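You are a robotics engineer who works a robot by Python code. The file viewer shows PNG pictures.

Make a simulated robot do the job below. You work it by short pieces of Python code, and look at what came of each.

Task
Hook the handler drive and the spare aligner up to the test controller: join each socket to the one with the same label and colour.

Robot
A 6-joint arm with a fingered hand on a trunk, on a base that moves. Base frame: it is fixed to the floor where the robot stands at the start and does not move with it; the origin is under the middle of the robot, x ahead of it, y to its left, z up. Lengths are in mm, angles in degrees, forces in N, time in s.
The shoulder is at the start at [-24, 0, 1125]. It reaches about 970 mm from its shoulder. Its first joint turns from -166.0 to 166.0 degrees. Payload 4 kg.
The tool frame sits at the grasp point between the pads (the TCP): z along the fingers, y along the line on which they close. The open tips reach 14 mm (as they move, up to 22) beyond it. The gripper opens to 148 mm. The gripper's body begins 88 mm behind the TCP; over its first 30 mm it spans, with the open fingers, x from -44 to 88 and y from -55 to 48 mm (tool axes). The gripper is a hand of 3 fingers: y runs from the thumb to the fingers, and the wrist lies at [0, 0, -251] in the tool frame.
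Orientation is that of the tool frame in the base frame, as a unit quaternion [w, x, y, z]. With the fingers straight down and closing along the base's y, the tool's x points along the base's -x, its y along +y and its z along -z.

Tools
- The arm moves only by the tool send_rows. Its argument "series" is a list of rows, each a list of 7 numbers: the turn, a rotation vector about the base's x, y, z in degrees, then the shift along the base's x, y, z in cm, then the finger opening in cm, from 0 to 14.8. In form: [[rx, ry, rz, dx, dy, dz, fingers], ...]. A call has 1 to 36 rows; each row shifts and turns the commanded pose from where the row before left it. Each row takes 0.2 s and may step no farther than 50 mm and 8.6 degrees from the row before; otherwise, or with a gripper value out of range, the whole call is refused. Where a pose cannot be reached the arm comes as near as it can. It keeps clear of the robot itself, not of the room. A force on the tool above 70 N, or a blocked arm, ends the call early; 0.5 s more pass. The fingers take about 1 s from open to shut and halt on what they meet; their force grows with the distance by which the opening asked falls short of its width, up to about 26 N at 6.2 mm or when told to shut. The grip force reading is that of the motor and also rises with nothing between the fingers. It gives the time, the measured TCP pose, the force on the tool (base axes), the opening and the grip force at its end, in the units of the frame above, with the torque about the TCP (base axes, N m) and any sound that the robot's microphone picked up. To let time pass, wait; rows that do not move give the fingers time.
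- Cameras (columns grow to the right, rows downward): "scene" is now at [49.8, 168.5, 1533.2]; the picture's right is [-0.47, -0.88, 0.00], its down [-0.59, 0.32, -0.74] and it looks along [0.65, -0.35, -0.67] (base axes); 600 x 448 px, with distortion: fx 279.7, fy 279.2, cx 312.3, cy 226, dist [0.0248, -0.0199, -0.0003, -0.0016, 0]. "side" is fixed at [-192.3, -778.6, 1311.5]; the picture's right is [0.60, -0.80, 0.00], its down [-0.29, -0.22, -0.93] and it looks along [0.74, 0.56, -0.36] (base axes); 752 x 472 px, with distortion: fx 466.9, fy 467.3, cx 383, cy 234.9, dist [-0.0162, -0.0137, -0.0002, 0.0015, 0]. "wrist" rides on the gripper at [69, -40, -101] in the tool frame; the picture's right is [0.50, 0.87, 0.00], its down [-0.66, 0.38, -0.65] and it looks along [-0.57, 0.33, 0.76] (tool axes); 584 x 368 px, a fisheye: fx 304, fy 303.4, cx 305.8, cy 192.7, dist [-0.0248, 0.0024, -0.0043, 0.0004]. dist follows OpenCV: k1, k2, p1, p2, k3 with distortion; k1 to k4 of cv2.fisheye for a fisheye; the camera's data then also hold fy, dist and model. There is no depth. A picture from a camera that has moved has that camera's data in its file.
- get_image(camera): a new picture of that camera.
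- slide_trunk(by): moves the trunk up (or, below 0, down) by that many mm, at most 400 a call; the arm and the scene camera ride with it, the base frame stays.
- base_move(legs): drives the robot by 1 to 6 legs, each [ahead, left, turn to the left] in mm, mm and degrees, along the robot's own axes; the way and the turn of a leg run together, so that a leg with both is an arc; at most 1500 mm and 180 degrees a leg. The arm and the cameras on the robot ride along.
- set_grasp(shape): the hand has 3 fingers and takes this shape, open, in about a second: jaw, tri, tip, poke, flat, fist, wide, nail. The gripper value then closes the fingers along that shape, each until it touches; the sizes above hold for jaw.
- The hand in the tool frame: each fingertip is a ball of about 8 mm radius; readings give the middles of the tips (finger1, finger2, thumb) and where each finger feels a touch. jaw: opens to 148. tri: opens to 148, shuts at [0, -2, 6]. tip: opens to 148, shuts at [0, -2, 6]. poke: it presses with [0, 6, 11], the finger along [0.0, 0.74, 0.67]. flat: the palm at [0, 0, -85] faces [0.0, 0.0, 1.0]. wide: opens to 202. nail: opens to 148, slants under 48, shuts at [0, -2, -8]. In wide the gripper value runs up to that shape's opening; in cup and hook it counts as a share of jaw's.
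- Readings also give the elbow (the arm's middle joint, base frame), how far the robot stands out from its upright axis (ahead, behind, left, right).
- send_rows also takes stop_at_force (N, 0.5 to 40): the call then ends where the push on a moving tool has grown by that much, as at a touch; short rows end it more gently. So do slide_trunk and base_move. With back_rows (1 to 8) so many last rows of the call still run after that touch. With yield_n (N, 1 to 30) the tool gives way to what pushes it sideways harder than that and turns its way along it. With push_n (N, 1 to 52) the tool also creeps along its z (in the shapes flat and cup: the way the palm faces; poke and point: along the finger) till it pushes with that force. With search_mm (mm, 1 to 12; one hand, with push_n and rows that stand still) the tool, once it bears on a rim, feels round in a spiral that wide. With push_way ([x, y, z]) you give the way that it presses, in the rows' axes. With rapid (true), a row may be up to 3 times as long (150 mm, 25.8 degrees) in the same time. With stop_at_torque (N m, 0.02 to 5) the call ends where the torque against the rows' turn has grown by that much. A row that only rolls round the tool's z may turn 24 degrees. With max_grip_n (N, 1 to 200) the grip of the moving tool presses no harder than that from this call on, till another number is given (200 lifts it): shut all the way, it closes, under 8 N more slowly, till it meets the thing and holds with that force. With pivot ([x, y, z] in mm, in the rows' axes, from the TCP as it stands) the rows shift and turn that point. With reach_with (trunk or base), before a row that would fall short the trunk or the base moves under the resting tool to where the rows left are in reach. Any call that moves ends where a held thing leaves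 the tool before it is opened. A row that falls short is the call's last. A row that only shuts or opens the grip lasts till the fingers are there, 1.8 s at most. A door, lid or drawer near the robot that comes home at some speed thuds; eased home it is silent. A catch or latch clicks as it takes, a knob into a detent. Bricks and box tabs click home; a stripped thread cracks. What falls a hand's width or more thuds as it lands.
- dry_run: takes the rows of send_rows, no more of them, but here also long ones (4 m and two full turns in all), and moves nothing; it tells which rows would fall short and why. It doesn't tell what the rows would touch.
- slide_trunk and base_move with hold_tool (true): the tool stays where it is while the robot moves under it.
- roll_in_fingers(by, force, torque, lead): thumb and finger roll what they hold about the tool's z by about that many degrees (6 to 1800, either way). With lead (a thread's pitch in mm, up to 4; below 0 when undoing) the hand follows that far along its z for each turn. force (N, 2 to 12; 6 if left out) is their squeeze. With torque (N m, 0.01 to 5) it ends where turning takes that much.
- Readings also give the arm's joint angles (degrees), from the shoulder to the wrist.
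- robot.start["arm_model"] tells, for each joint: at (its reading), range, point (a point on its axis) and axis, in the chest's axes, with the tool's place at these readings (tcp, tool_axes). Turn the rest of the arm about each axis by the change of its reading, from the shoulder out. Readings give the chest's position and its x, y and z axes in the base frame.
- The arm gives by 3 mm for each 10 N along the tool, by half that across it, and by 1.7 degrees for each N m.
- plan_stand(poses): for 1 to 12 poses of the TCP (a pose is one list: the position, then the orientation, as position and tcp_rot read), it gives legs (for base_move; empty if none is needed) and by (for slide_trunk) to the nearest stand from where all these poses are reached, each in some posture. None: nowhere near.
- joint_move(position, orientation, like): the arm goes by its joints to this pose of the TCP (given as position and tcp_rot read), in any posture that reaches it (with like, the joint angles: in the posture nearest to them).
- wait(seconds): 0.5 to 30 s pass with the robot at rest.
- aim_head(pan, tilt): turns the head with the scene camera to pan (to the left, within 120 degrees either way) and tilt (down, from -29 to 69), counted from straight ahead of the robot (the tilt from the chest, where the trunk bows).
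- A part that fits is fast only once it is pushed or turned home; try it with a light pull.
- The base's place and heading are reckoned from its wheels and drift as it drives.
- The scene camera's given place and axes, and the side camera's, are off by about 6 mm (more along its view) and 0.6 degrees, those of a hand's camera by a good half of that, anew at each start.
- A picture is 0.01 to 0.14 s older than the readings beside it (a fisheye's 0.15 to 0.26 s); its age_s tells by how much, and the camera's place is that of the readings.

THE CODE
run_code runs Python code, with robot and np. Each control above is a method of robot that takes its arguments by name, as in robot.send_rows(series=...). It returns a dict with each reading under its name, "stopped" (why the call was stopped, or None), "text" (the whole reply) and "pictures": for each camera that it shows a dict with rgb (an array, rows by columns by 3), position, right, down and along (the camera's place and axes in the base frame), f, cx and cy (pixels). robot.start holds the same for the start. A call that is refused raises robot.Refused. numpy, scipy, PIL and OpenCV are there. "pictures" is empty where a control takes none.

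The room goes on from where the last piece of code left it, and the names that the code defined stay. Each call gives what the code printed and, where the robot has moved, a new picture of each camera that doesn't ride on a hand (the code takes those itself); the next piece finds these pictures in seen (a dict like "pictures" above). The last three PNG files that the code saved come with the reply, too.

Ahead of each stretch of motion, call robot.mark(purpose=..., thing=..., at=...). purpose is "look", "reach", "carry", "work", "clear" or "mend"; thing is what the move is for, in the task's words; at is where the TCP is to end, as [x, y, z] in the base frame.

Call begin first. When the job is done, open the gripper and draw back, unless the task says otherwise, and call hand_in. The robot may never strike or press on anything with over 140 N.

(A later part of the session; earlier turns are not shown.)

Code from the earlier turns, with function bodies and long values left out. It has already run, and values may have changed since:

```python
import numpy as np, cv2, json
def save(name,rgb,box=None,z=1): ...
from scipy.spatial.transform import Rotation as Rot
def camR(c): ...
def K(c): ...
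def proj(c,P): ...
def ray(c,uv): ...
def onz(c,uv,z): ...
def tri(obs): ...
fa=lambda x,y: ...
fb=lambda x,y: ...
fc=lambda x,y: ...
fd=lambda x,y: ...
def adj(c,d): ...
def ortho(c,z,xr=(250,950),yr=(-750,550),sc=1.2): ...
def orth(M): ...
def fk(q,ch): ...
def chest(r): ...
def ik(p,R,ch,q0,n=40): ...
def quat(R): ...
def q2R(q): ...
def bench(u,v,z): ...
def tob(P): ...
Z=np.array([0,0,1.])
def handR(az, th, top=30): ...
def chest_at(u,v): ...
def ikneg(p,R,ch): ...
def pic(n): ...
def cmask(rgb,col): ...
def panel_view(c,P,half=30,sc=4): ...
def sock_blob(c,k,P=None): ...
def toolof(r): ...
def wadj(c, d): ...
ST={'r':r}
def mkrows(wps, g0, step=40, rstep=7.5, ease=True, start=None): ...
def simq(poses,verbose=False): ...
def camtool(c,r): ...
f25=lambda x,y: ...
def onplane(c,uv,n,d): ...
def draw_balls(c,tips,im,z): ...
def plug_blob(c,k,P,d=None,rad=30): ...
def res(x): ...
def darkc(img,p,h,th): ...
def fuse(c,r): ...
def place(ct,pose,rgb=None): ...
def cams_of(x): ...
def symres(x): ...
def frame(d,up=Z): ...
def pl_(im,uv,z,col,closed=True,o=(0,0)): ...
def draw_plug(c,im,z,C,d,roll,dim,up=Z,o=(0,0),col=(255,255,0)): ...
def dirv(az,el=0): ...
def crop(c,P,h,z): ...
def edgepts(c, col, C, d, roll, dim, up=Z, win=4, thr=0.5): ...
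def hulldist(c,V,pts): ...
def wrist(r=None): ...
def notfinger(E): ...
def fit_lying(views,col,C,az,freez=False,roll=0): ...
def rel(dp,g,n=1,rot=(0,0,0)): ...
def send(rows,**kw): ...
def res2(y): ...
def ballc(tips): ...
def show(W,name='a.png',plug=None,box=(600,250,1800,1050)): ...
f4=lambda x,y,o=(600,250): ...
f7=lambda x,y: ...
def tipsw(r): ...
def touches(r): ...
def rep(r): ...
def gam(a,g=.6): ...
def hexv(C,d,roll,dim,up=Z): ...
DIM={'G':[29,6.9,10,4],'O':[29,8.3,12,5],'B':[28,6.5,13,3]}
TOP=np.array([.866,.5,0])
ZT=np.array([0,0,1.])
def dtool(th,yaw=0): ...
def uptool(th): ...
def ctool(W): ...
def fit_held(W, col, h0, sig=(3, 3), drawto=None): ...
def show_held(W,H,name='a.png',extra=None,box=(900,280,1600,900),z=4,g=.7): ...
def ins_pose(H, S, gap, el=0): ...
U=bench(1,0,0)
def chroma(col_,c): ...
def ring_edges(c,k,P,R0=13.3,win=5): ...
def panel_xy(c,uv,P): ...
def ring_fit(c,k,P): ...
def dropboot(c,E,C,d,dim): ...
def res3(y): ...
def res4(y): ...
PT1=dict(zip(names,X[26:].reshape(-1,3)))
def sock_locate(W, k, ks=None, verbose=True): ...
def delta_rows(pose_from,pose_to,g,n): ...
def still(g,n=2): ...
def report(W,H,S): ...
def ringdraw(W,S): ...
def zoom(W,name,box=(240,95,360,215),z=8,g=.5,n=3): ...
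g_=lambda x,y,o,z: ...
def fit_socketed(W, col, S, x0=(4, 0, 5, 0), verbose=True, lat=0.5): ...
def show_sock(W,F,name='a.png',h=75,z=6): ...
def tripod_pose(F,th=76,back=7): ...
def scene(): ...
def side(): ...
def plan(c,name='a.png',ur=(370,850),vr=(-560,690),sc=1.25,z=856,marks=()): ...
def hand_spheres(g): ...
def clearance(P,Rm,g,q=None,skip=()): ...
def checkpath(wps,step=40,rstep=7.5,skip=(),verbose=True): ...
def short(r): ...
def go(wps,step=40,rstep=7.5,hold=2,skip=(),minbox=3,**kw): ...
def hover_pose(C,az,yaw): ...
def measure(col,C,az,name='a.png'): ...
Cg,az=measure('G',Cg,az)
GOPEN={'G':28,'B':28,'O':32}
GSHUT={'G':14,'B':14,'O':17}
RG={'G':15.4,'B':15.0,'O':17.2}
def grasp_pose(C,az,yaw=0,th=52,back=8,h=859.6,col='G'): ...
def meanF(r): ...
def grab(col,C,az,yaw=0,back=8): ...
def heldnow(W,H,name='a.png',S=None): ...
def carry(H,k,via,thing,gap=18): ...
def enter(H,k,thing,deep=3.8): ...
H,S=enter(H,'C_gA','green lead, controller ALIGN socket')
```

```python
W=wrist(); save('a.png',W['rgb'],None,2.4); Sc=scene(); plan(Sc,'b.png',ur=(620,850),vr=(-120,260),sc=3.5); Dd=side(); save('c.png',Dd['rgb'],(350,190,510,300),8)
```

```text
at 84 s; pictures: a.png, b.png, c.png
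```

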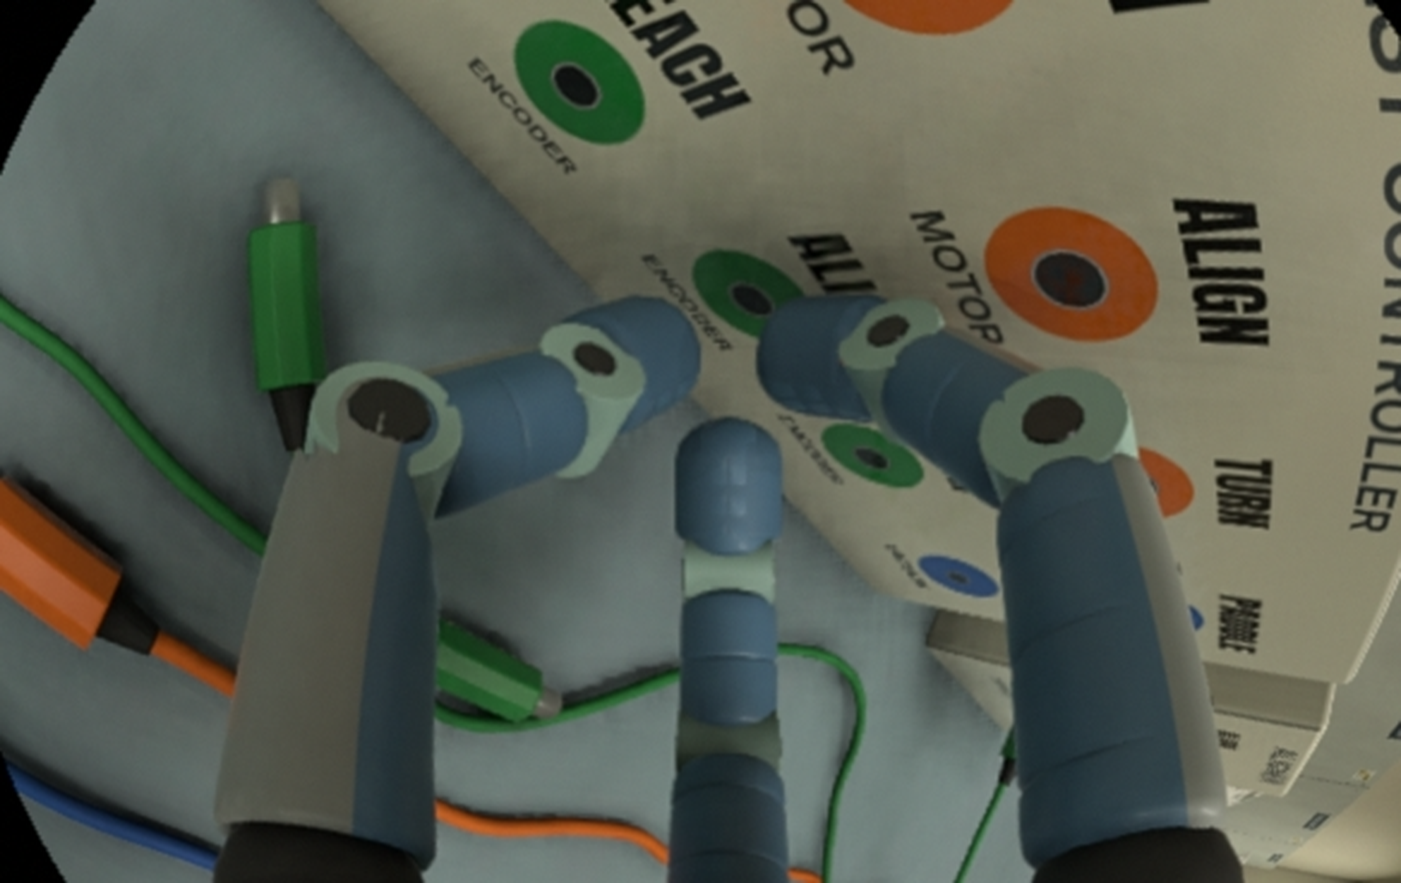

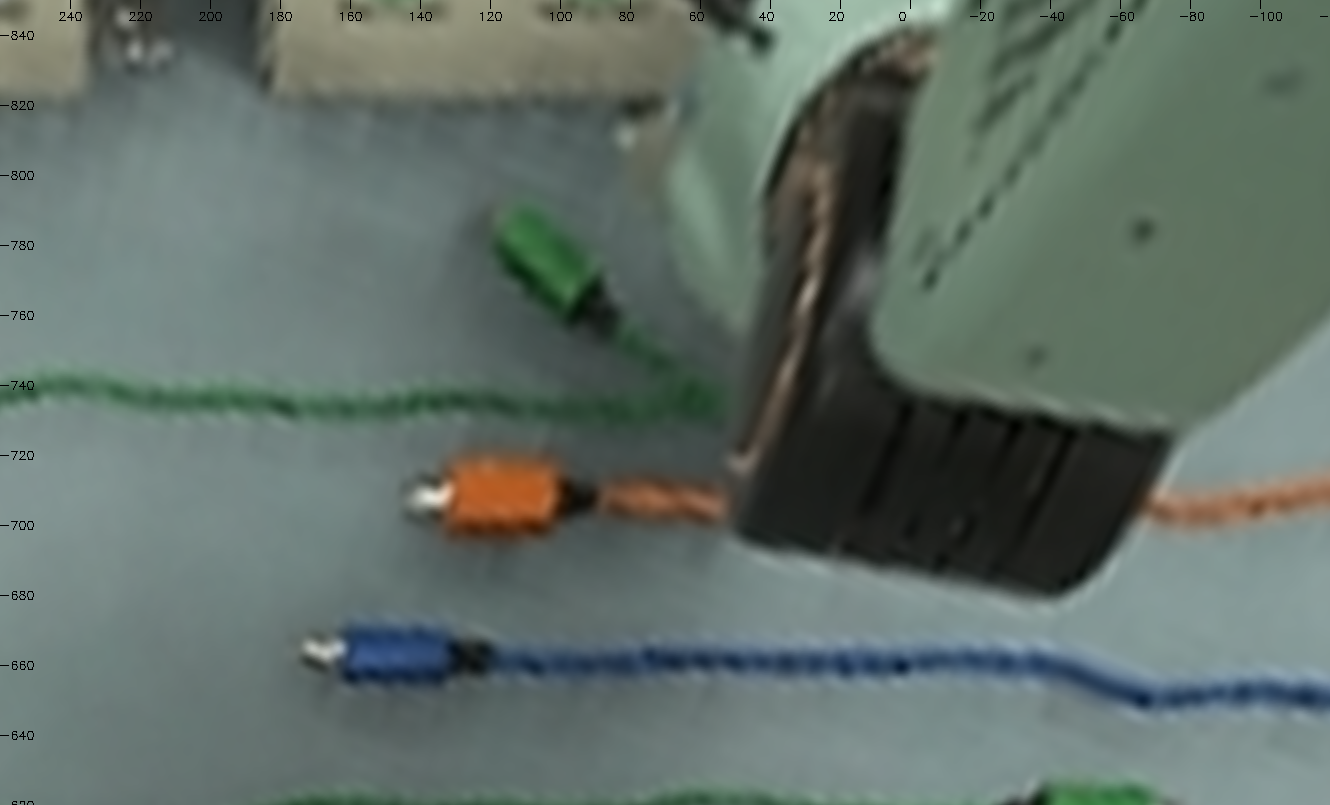

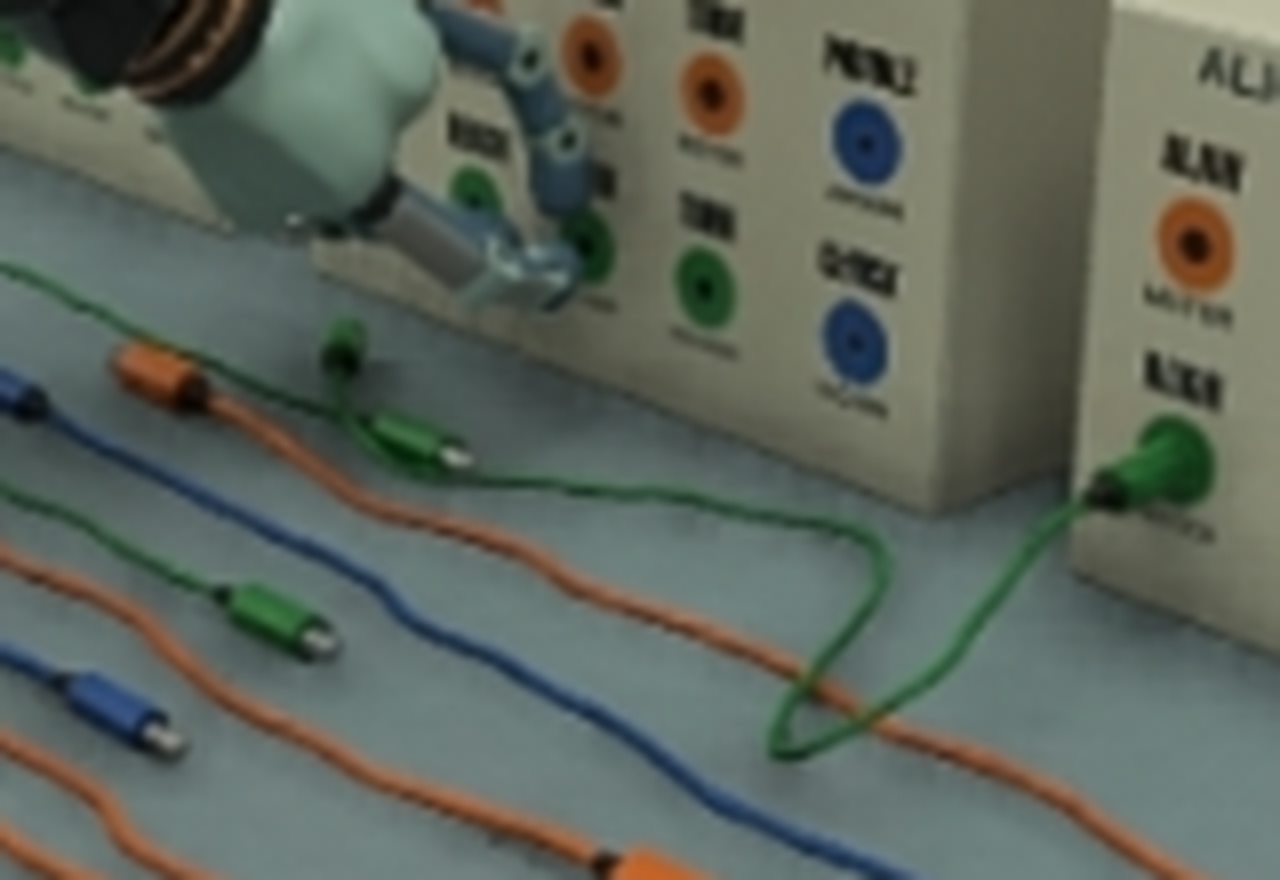

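```python
Cg,az=measure('G',bench(776,105,857.4),46,'b.png')
robot.mark(purpose='mend',thing='green lead for ALIGN, left plug',at=[float(a) for a in grasp_pose(Cg,az,6,back=18)[0]])
pg,Rg=grasp_pose(Cg,az,6,back=18); ph=pg-12*dirv(az+6)+20*Z
r=go([(bench(765,55,912),handR(18,52),28),(ph,Rg,28)],step=25,rstep=7)
Cg,az=measure('G',Cg,az); save('c.png',ST['W']['rgb'],None,2.4)
```

```text
plug [773.6 103.3 857.4] 45.3 moved [-2.4 -1.7  0. ] n 126 res 0.19
10 rows {'box': (13.6, 'row', 0, np.int64(0)), 'table': (16.8, 'row', 9, np.int64(10)), 'plug': (99.0, 'row', 0, 0)} J4 -84.0 3.0 J5 -38.0 J6 59.0 88.0 maxstep 12.0
t 86.9 TCP [753.9  81.6 889.3] F [ 0.2 -0.8  0.5] gap 28.2 grip 0.0 ['mean force: [0.05, -0.29, 0.21]'] 
plug [772.2 104.4 857.4] 46.2 moved [-1.4  1.1 -0. ] n 97 res 0.4
at 87 s; pictures: scene, side, b.png, a.png, c.png
```

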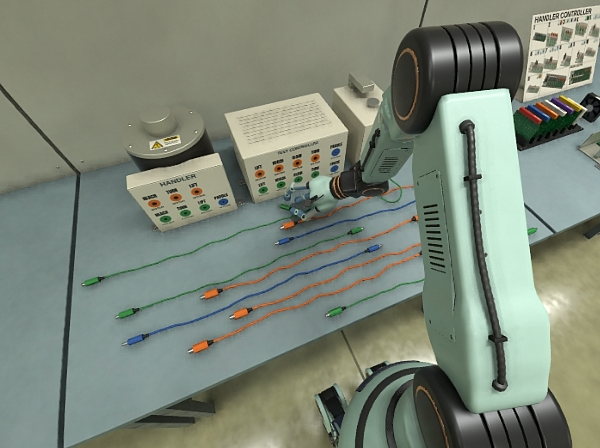

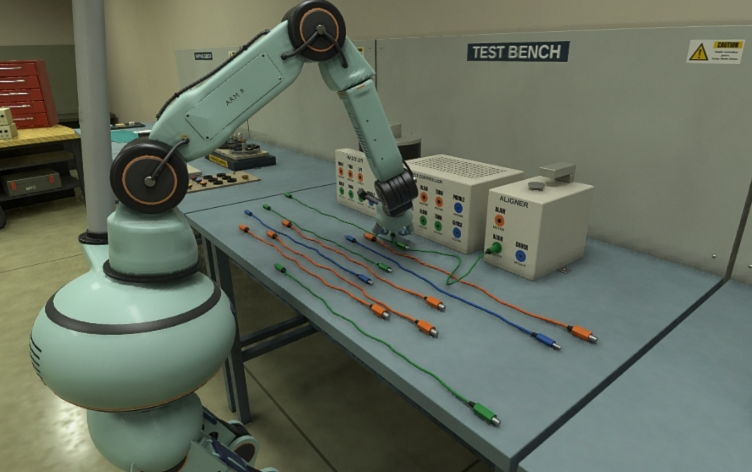

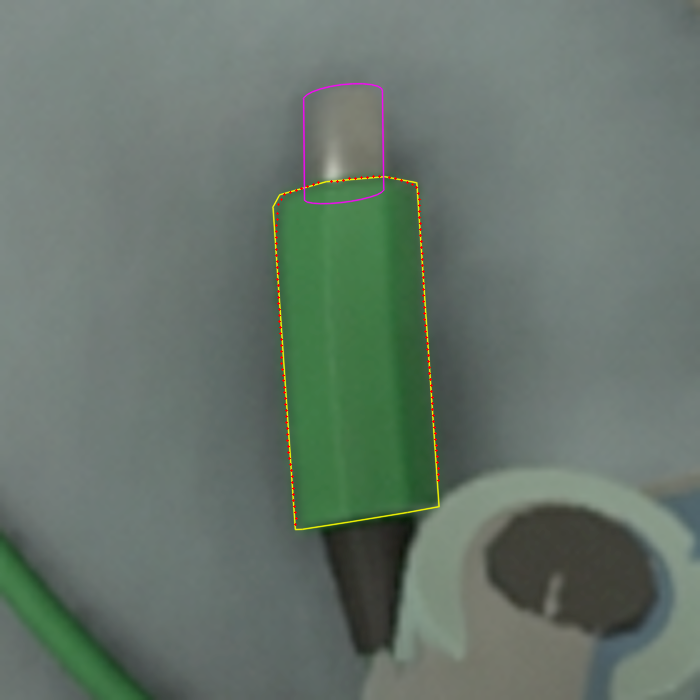

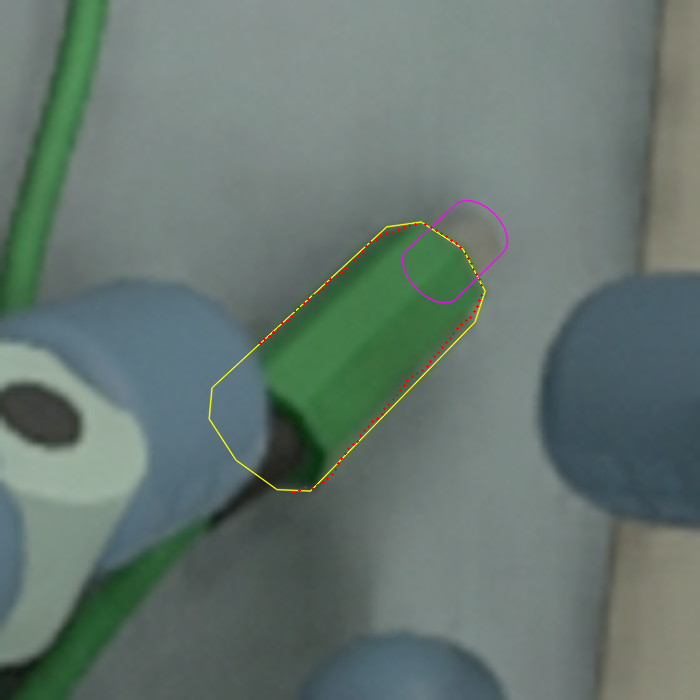

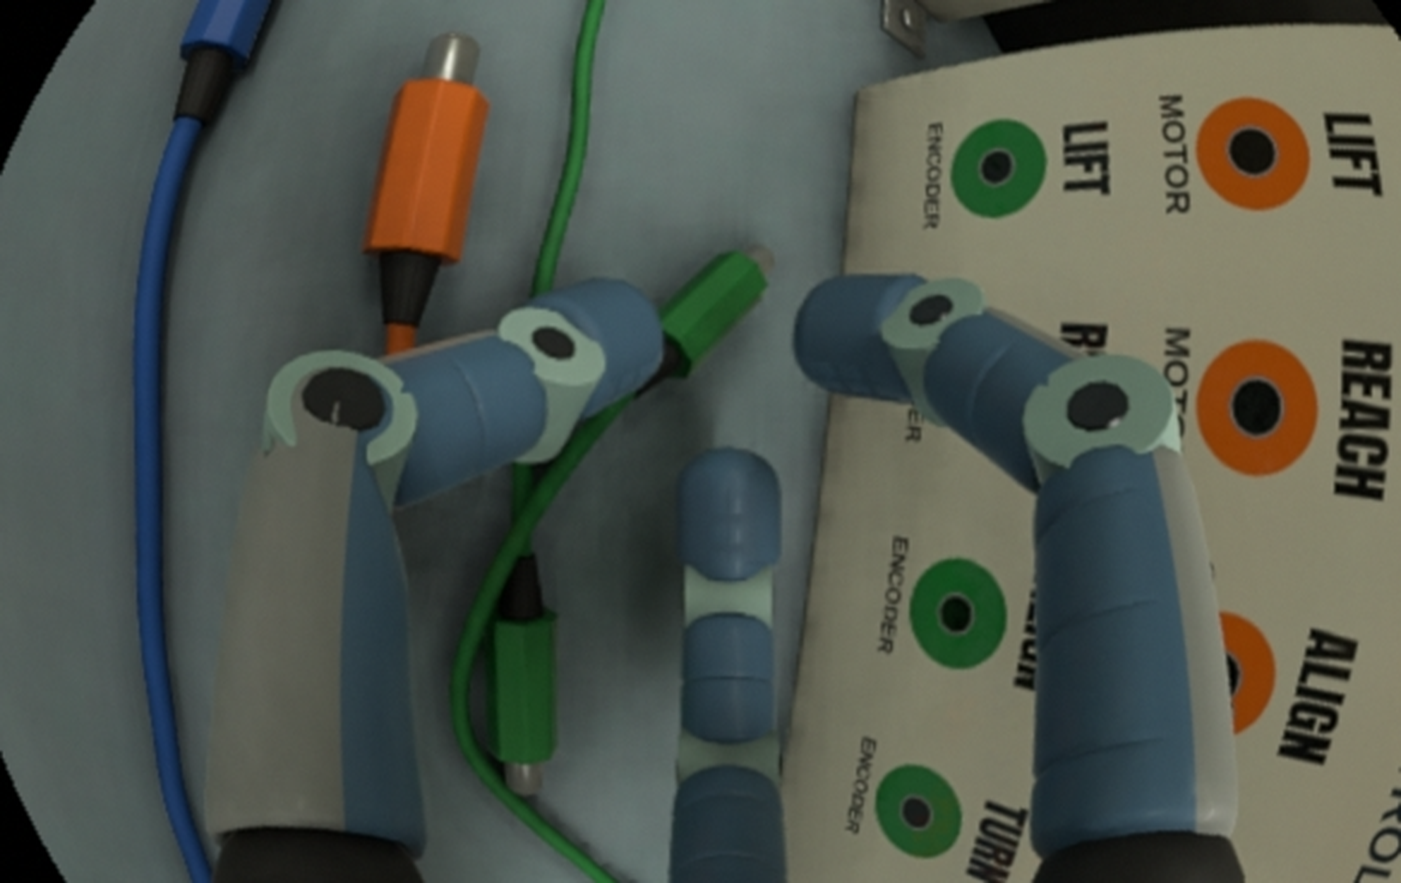

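```python
TH=55; DIM['G'][3]=3.7
def grasp_pose(C,az,yaw=0,th=None,back=8,h=859.3,col='G'):
    R=handR(az+yaw,th or TH); pin=C-back*dirv(az); pin[2]=h; return pin-R@(-RG[col]/2*TOP+5.6*ZT),R
GSHUT={'G':8,'B':7,'O':11}
def grab(col,C,az,yaw=0,back=7):
    g=GOPEN[col]; pg,Rg=grasp_pose(C,az,yaw,col=col,back=back); p0,R0=ST['pose']; d=pg+Z*0.6-p0
    rv=np.degrees(Rot.from_matrix(Rg@R0.T).as_rotvec()); n=1 if np.linalg.norm(rv)<9 else 2
    r=send(rel(np.r_[d[:2]*.75,d[2]*.35],g,n,rv*.8)+rel(np.r_[d[:2]*.25,d[2]*.35],g,1,rv*.2)+rel((0,0,d[2]*.3),g,2)+still(g,2))
    for i in range(3):
        Fz=meanF(r)[2]
        if Fz>1.2: break
        r=send(rel(-Z*1.5,g,1)+still(g,2))
    rep(r)
    dz=float(np.clip(-2.2-(3.3-Fz)/1.7,-3.6,1))
    r=send(rel(Z*dz*.6,GSHUT[col])+rel(Z*dz*.4,GSHUT[col])+still(GSHUT[col],3),max_grip_n=3); rep(r)
    W=wrist(); H=fit_held(W,col,[back+2,0,-2.5,TH,-yaw*.7,0],sig=(2,6)); show_held(W,H,'a.png'); ST['H']=H
    return H
H=grab('G',Cg,az,4)
```

```text
t 88.3 TCP [767.8 100.5 870.6] F [-0.9  0.8  4.7] gap 27.8 grip 0.0 ['mean force: [-0.7, 1.07, 4.44]'] 
  tips [[779.1, 114.7, 884.7], [781.1, 88.1, 858.4], [753.1, 111.0, 858.7]] touch rel [None, [2.9, -2.4, -7.9], [4.1, 2.1, -8.7]]
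t 89.7 TCP [768.6 100.6 868.8] F [-1.4  1.7  2.7] gap 14.4 grip 2.8 ['mean force: [-0.85, 0.92, 2.73]'] 
  tips [[774.6, 108.3, 876.7], [779.6, 94.3, 861.1], [759.1, 109.1, 859.3]] touch rel [None, [-4.5, 3.1, -0.2], [4.3, -0.4, -5.1]]
held [ 8.2  0.1 -3.4 57.3 -1.3 -9.1] n 33 res 0.3
at 90 s; pictures: scene, side, a.png
```

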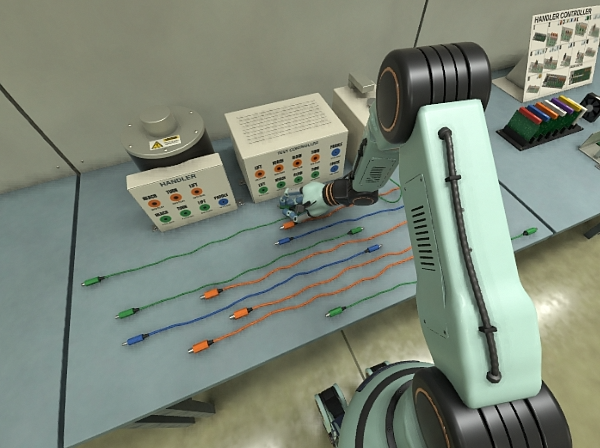

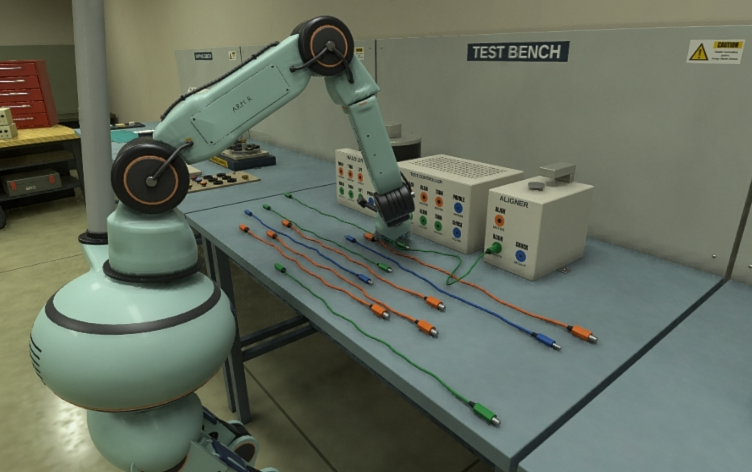

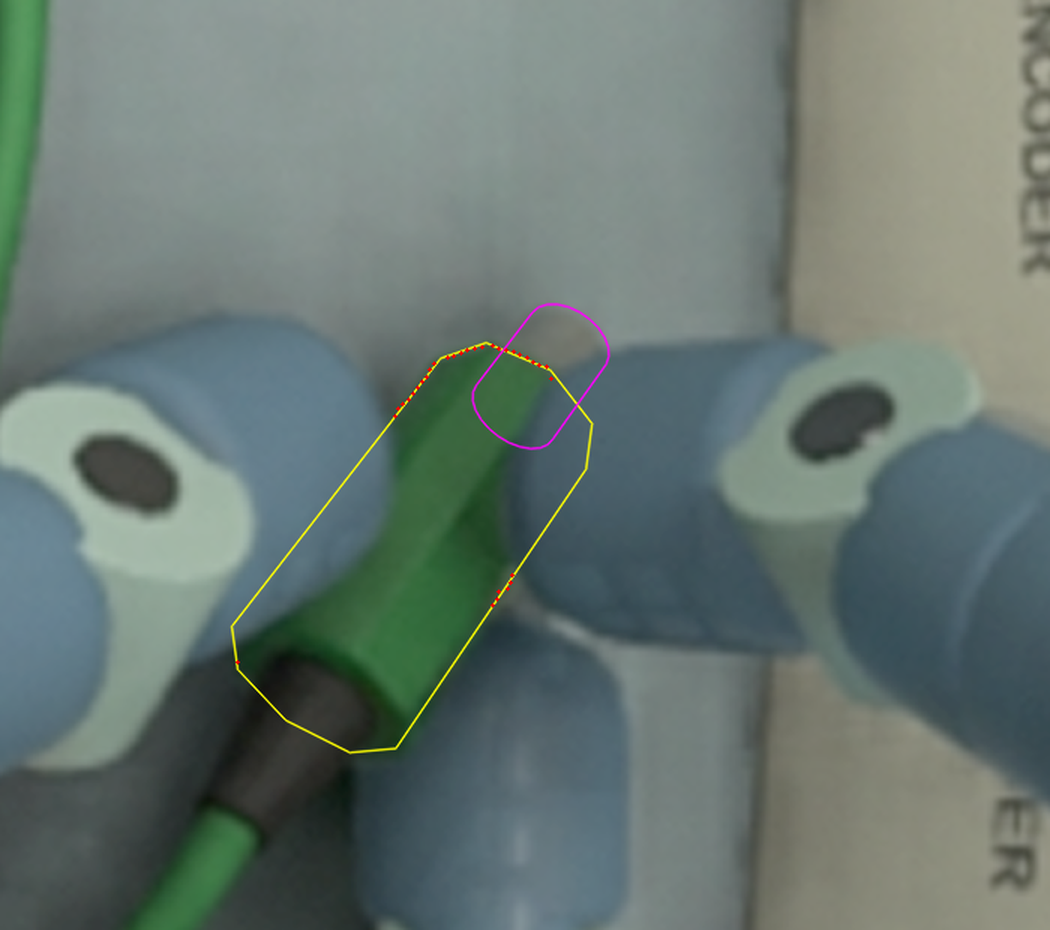

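```python
def carry(H,k,via,thing,gap=18,grip=None):
    g=GSHUT[H['col']]; pp,Rp=ins_pose(H,PT1[k]+bench(-.5,1,1),gap); p0,R0=toolof(ST['r'])
    robot.mark(purpose='carry',thing=thing,at=[float(a) for a in ins_pose(H,PT1[k],-3)[0]])
    r=go([(p0+Z*22,R0,g)]+[(P,Rm,g) for P,Rm in via]+[(pp,Rp,g)],step=32,rstep=7,**({'max_grip_n':grip} if grip else {})); rep(r)
    W=wrist(); S=sock_locate(W,k); H=heldnow(W,H,S=S); report(W,H,S); ST['W']=W; ST['S']=S
    save('b.png',W['rgb'],None,2); return H,S
H,S=carry(H,'C_gA',[(bench(756,66,915),handR(18,TH))],'green lead, controller ALIGN socket',gap=14,grip=7)
```

```text
9 rows {'box': (27.6, 'row', 8, np.int64(0)), 'table': (19.5, 'row', 0, np.int64(10)), 'plug': (99.0, 'row', 0, 0)} J4 -79.0 -5.0 J5 -45.0 J6 61.0 85.0 maxstep 11.0
t 92.2 TCP [779.   41.1 909.8] F [-0.4 -0.1 -0.3] gap 13.7 grip 3.2 ['mean force: [0.04, -0.02, -0.23]'] 
  tips [[788.6, 40.8, 916.7], [780.3, 28.7, 901.3], [779.5, 53.8, 900.3]] touch rel [None, [0.0, 5.9, -0.3], [0.5, -5.8, -0.5]]
rings [('C_oA', 60), ('C_gR', 37), ('C_gA', 42), ('C_oT', 37)] shift [-1.   0.9  1. ] socket [825.9  40.7 899. ]
held [ 8.1  0.3 -2.6 56.3  0.3 -3.5] n 35 res 0.17
tip-socket [-14.6   0.5  -1. ] axis [57.3  1.6  0.9]
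at 92 s; pictures: scene, side, a.png, b.png
```

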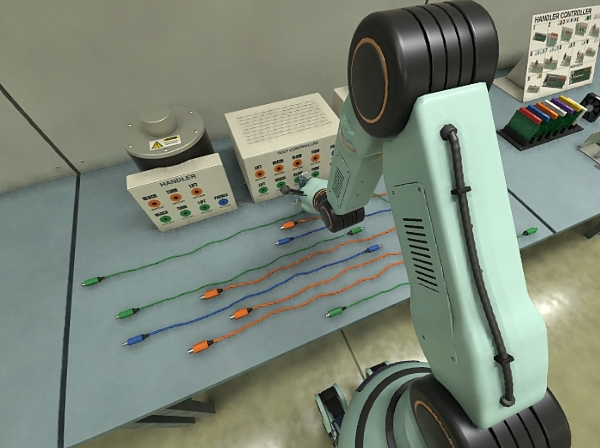

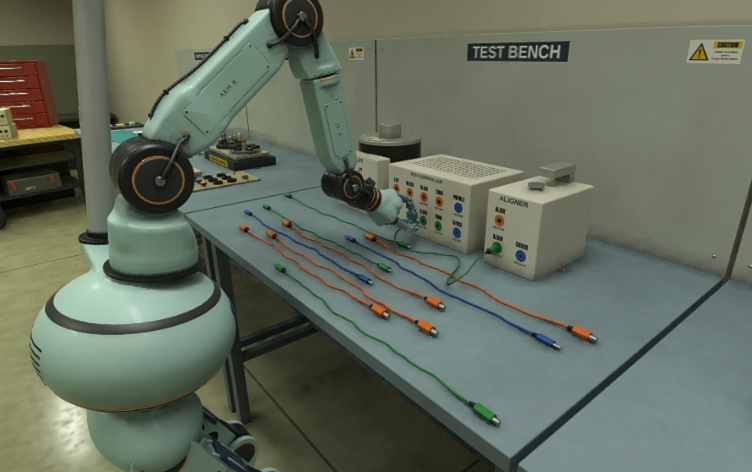

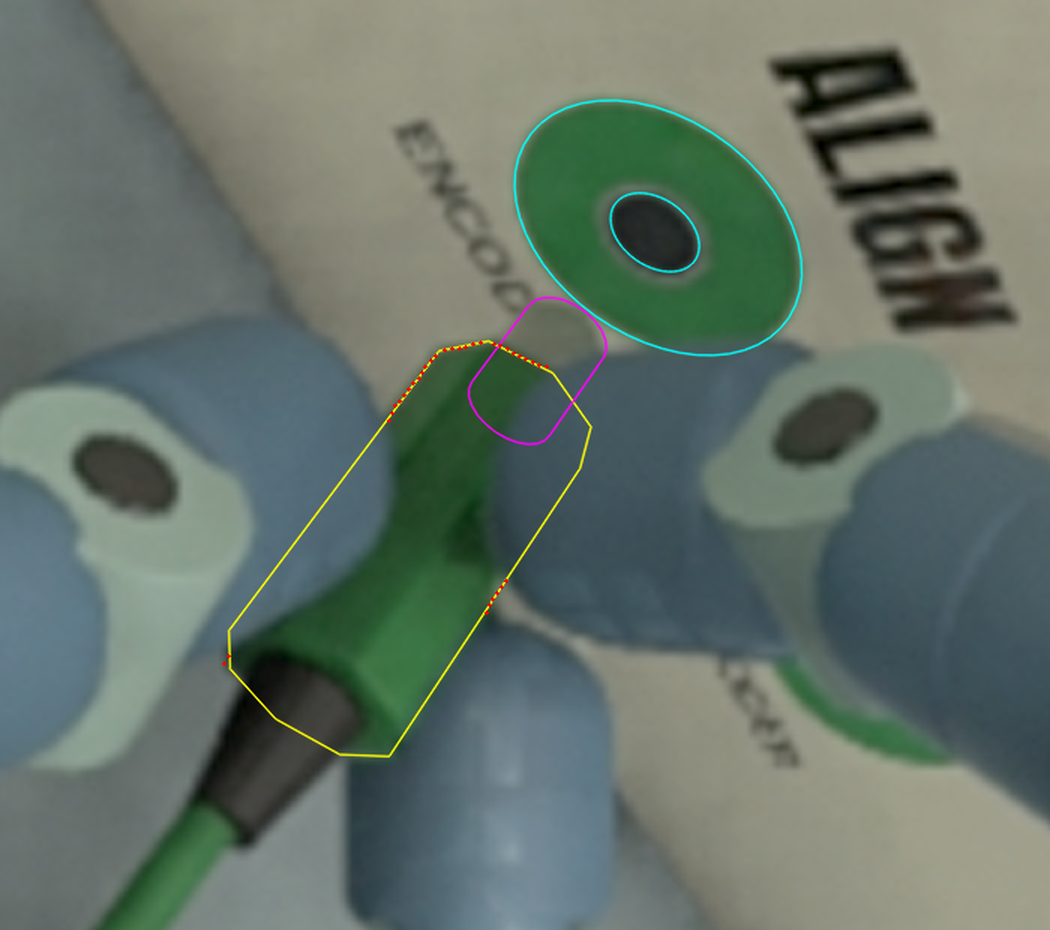

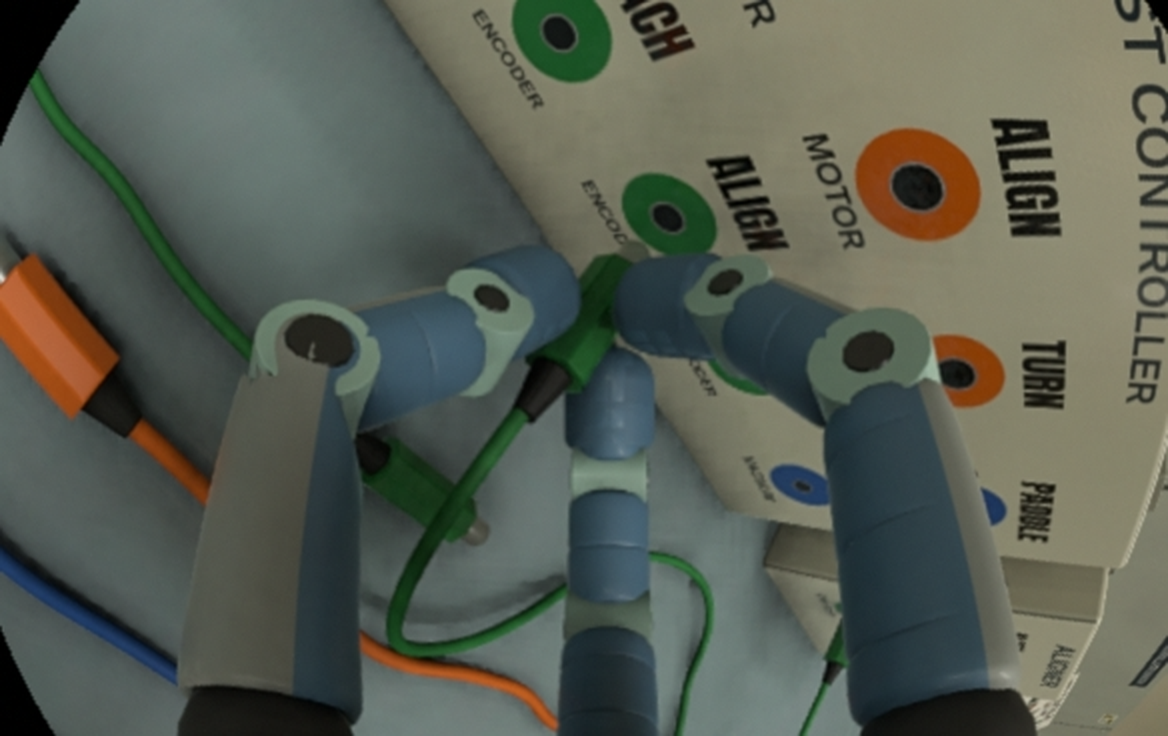

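```python
def enter(H,k,thing,fmax=1.2,dmax=4.5):
    g=GSHUT[H['col']]; W=ST['W']; S=ST['S']
    robot.mark(purpose='work',thing=thing,at=[float(a) for a in ins_pose(H,S,-3)[0]])
    r=send(delta_rows(W['pose'],ins_pose(H,S,3.5),g,2)+still(g))
    W=wrist(); S2=sock_locate(W,k); H2=fit_held(W,H['col'],H['h']*[1,0,1,1,1,0],sig=(1.5,1.5)); report(W,H2,S2); show_held(W,H2,'a.png',ringdraw(W,S2))
    p_,R_=W['pose']; e=tob(S2-p_-R_@(H2['tip']+H['tip'])/2)
    if np.hypot(e[1],e[2])>3.5: print('large offset',e); return H2,None
    a=min(1,e[0]-1.5); dep=2.0
    r=send(rel(bench(a,e[1],e[2]),g,1)+rel(U*(e[0]-a+dep),g,3)+still(g,3))
    while -meanF(r)@U<fmax and dep<dmax and not r['stopped']:
        r=send(rel(U*1.0,g,1)+still(g,3)); dep+=1
    print('commanded depth',dep); rep(r)
    W=wrist(); S3=sock_locate(W,k); H3=fit_held(W,H['col'],H2['h']*[1,0,1,1,1,0],sig=(3,3)); report(W,H3,S3); zoom(W,'b.png',(250,100,360,210),9,.55)
    ST['W']=W; ST['S']=S3; ST['H']=H3; return H3,S3
H,S=enter(H,'C_gA','green lead, controller ALIGN socket')
```

```text
t 93.2 TCP [790.3  40.8 911.4] F [ 0.6 -0.5 -0.4] gap 13.7 grip 3.3 ['mean force: [0.51, -0.18, -0.35]'] 
rings [('C_oA', 60), ('C_gR', 42), ('C_gA', 26), ('C_oT', 27), ('C_gT', 21)] shift [-0.8  1.2  1.4] socket [826.1  40.9 899.4]
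held [ 8.1  0.2 -2.9 55.9  0.4 -1.5] n 25 res 0.23
tip-socket [-2.7 -0.1 -0.4] axis [57.3  0.4  0.5]
t 94.6 TCP [794.3  40.  912. ] F [-1.   0.5 -0.4] gap 13.7 grip 3.3 ['mean force: [-1.06, 0.52, -0.59]'] 
t 95.5 TCP [794.8  39.7 912.1] F [-1.7  1.1  0.2] gap 13.7 grip 3.2 ['mean force: [-1.3, 1.0, 0.01]'] 
commanded depth 3.0
  tips [[803.9, 40.6, 918.7], [795.3, 27.3, 904.0], [795.5, 52.4, 902.6]] touch rel [None, [0.3, 6.6, -1.2], [0.1, -5.5, -0.8]]
rings [('C_oA', 60), ('C_gR', 45), ('C_gA', 24), ('C_oT', 23), ('C_gT', 29)] shift [-0.8  0.7  0.9] socket [826.   40.5 899.1]
held [ 8.1  0.1 -3.4 55.6  2.9 -0.1] n 26 res 0.21
tip-socket [1.  0.3 0.5] axis [57.2  2.8  0.7]
at 96 s; pictures: scene, side, a.png, b.png
```

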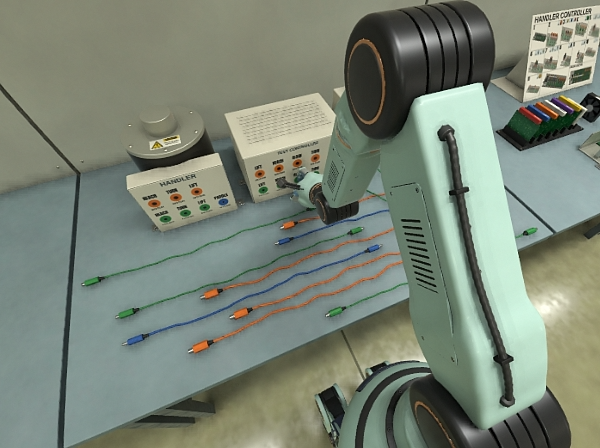

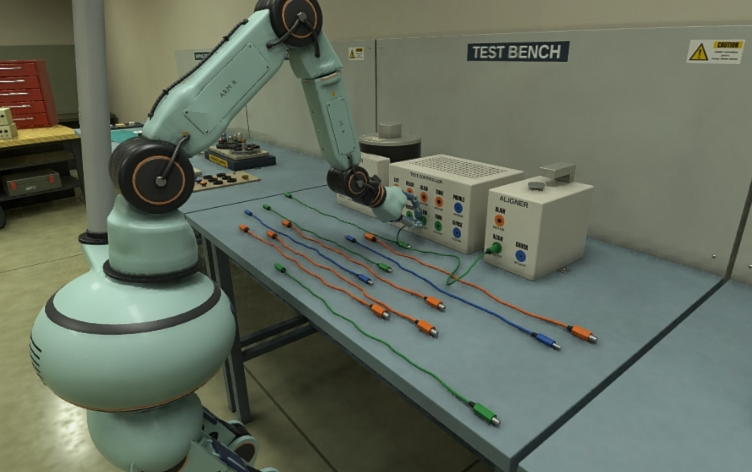

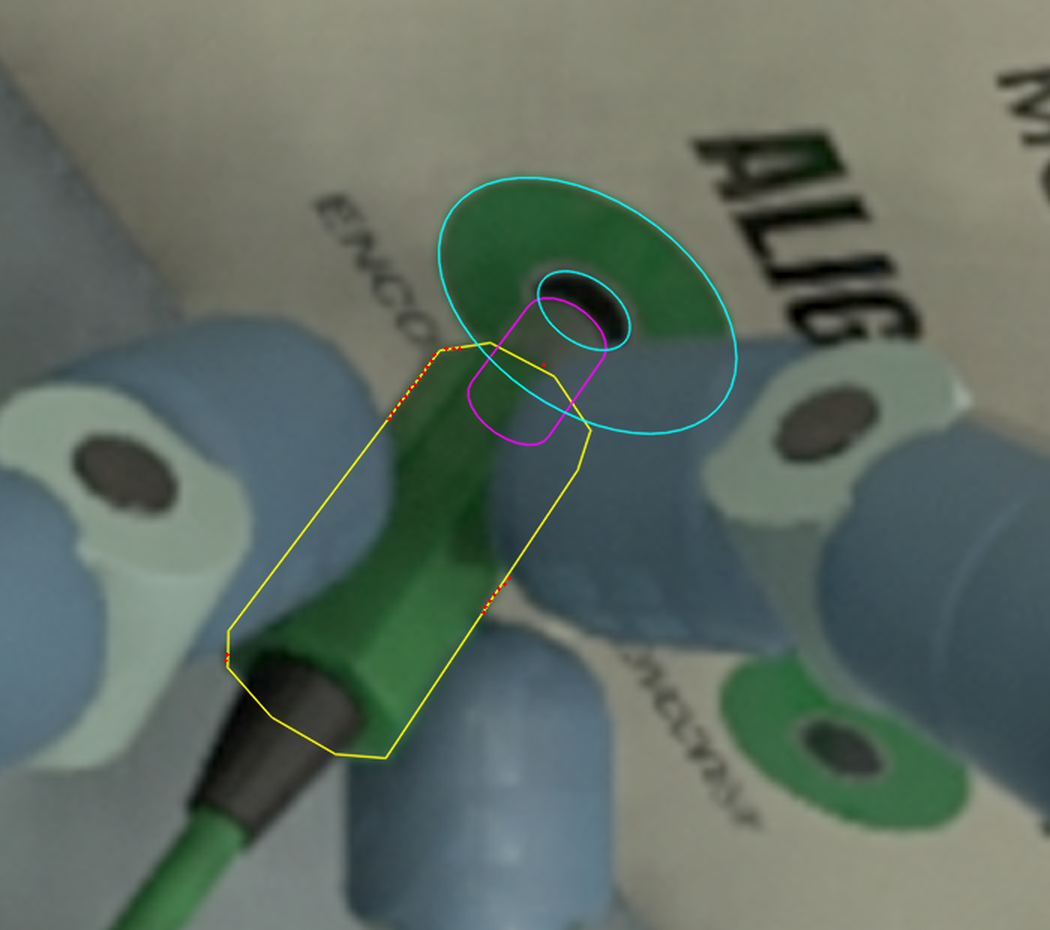

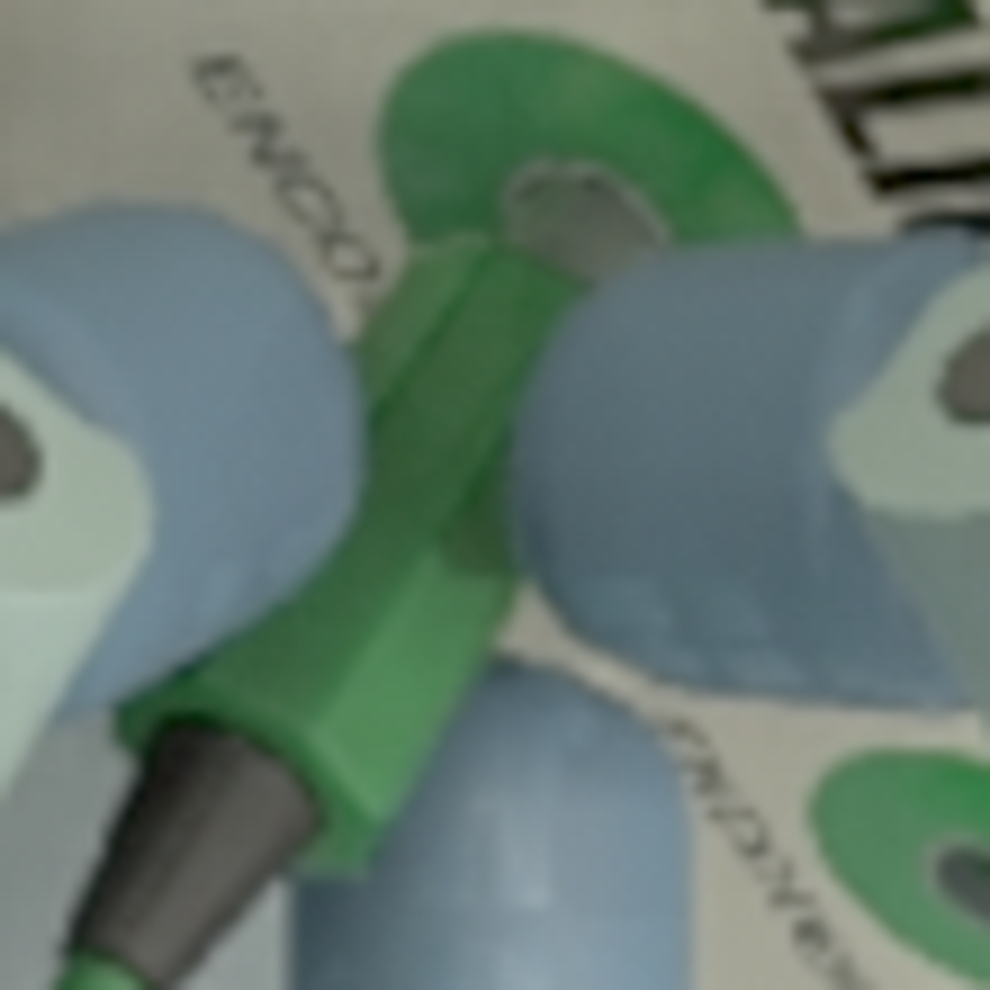

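```python
g=8
r=send(rel(bench(0,1.3,.2),g,1)+still(g,3)); rep(r)
for i in range(4):
    if -meanF(r)@U>1.5 or r['stopped']: break
    Fb=tob(meanF(r)); r=send(rel(bench(.9,*np.clip(.5*Fb[1:]*(np.abs(Fb[1:])>.4),-.6,.6)),g,1)+still(g,3)); print('   Fb',tob(meanF(r)))
rep(r)
W=wrist(); S=sock_locate(W,'C_gA'); H=fit_held(W,'G',H['h']*[1,0,1,1,1,0],sig=(3,3)); report(W,H,S); zoom(W,'b.png',(250,100,360,210),9,.55)
```

```text
t 96.4 TCP [795.1  40.7 910.9] F [-1.   0.8  0.4] gap 15.0 grip 2.6 ['mean force: [-0.68, 0.25, 0.05]'] 
  tips [[803.1, 40.8, 917.6], [795.7, 28.3, 902.8], [795.8, 53.4, 901.4]] touch rel [None, [0.5, 5.4, -0.4], [-1.2, -5.9, 0.3]]
t 97.3 TCP [794.9  41.5 911.8] F [-2.6 -0.1 -0.4] gap 14.2 grip 2.7 ['mean force: [-1.69, 0.63, -0.17]'] 
   Fb [-1.8  0.2 -0.2]
  tips [[805.3, 41.9, 918.5], [795.4, 29.1, 903.6], [795.5, 54.2, 902.3]] touch rel [None, [0.4, 6.8, -1.6], [-0.8, -6.0, 0.1]]
rings [('C_oA', 60), ('C_gR', 46), ('C_oT', 23), ('C_gT', 24)] shift [-0.2  1.1  1.7] socket [826.6  40.9 899.8]
held [ 7.4  0.1 -3.4 52.8  2.7 -0.5] n 27 res 0.18
tip-socket [1.2 1.2 1.5] axis [57.1  2.6  3.6]
at 97 s; pictures: scene, side, b.png
```

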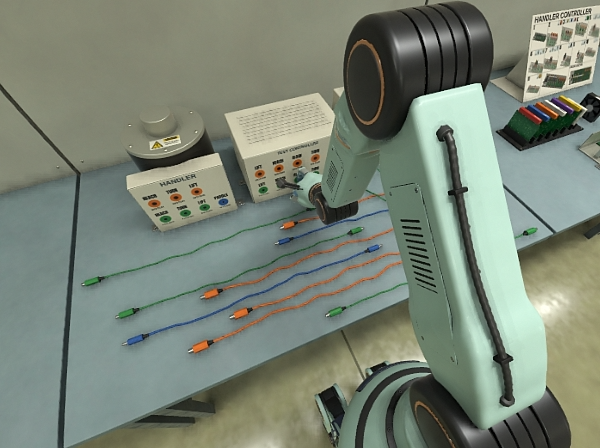

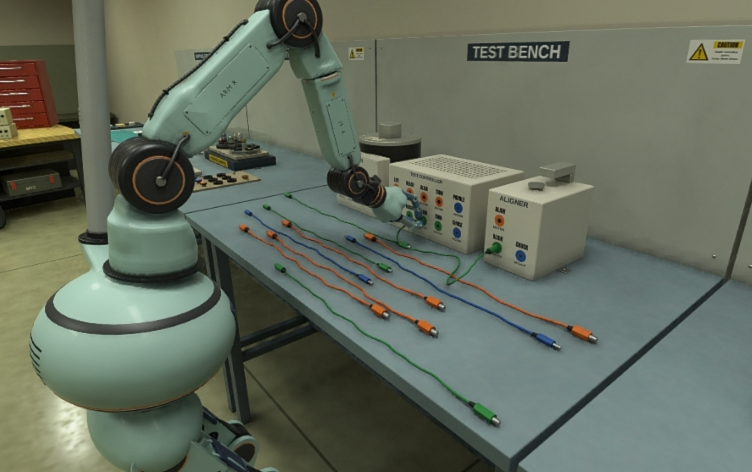

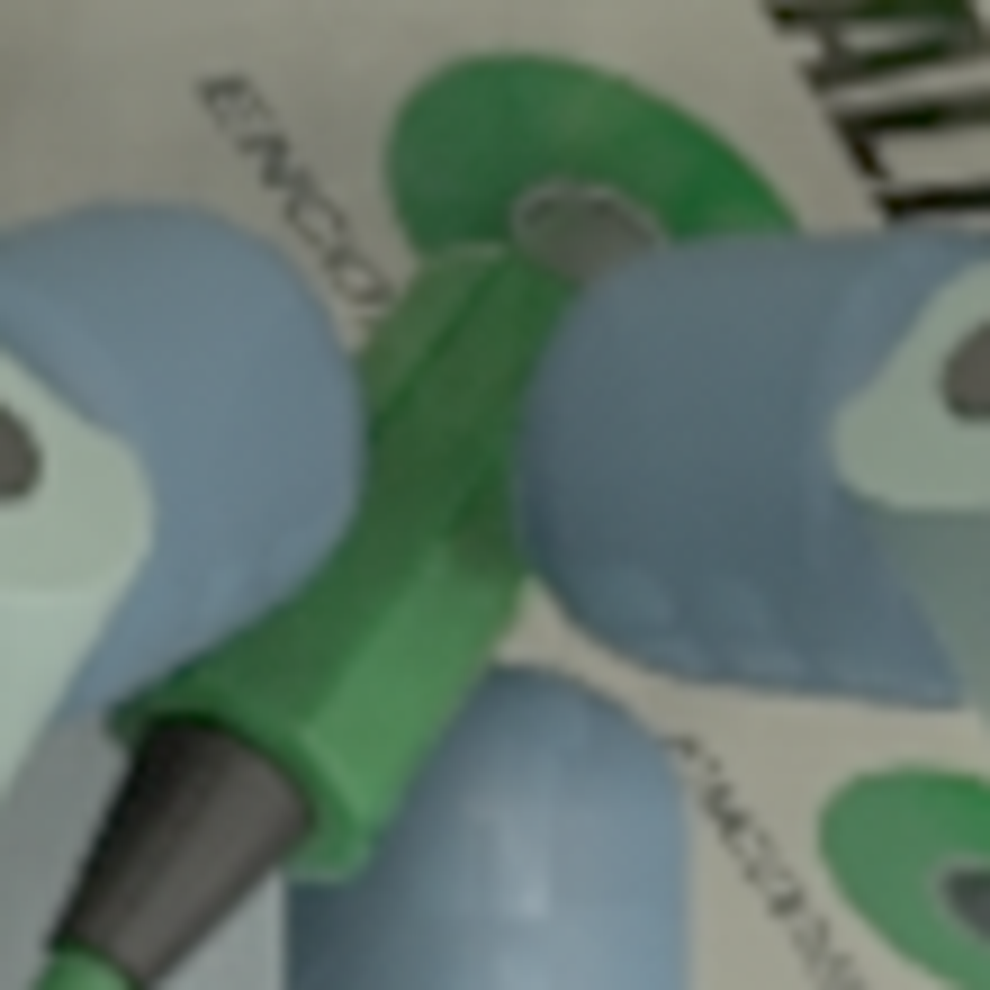

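```python
r=send(rel(-U*2.2,g,1)+still(g,4)); print('   Fb',tob(meanF(r))); rep(r)
W=wrist(); S=sock_locate(W,'C_gA'); H=fit_held(W,'G',H['h']*[1,0,1,1,1,0],sig=(3,3)); report(W,H,S); zoom(W,'b.png',(250,100,360,210),9,.55)
```

```text
t 98.4 TCP [792.8  42.2 911.5] F [ 0.5 -0.4 -0.4] gap 14.2 grip 3.9 ['mean force: [0.28, 0.25, -0.19]'] 
   Fb [ 0.2  0.3 -0.2]
  tips [[803.3, 42.6, 918.2], [793.3, 29.8, 903.4], [793.5, 54.9, 902.0]] touch rel [None, [0.7, 6.3, -1.0], [-1.1, -5.8, 0.4]]
rings [('C_oA', 60), ('C_gR', 46), ('C_oT', 24), ('C_gT', 41)] shift [-1.1  1.1  1.5] socket [825.7  41.  899.6]
held [ 7.4  0.1 -3.  52.3  3.   1. ] n 28 res 0.21
tip-socket [-0.1  1.8  2.4] axis [57.1  2.9  4.1]
at 98 s; pictures: scene, side, b.png
```

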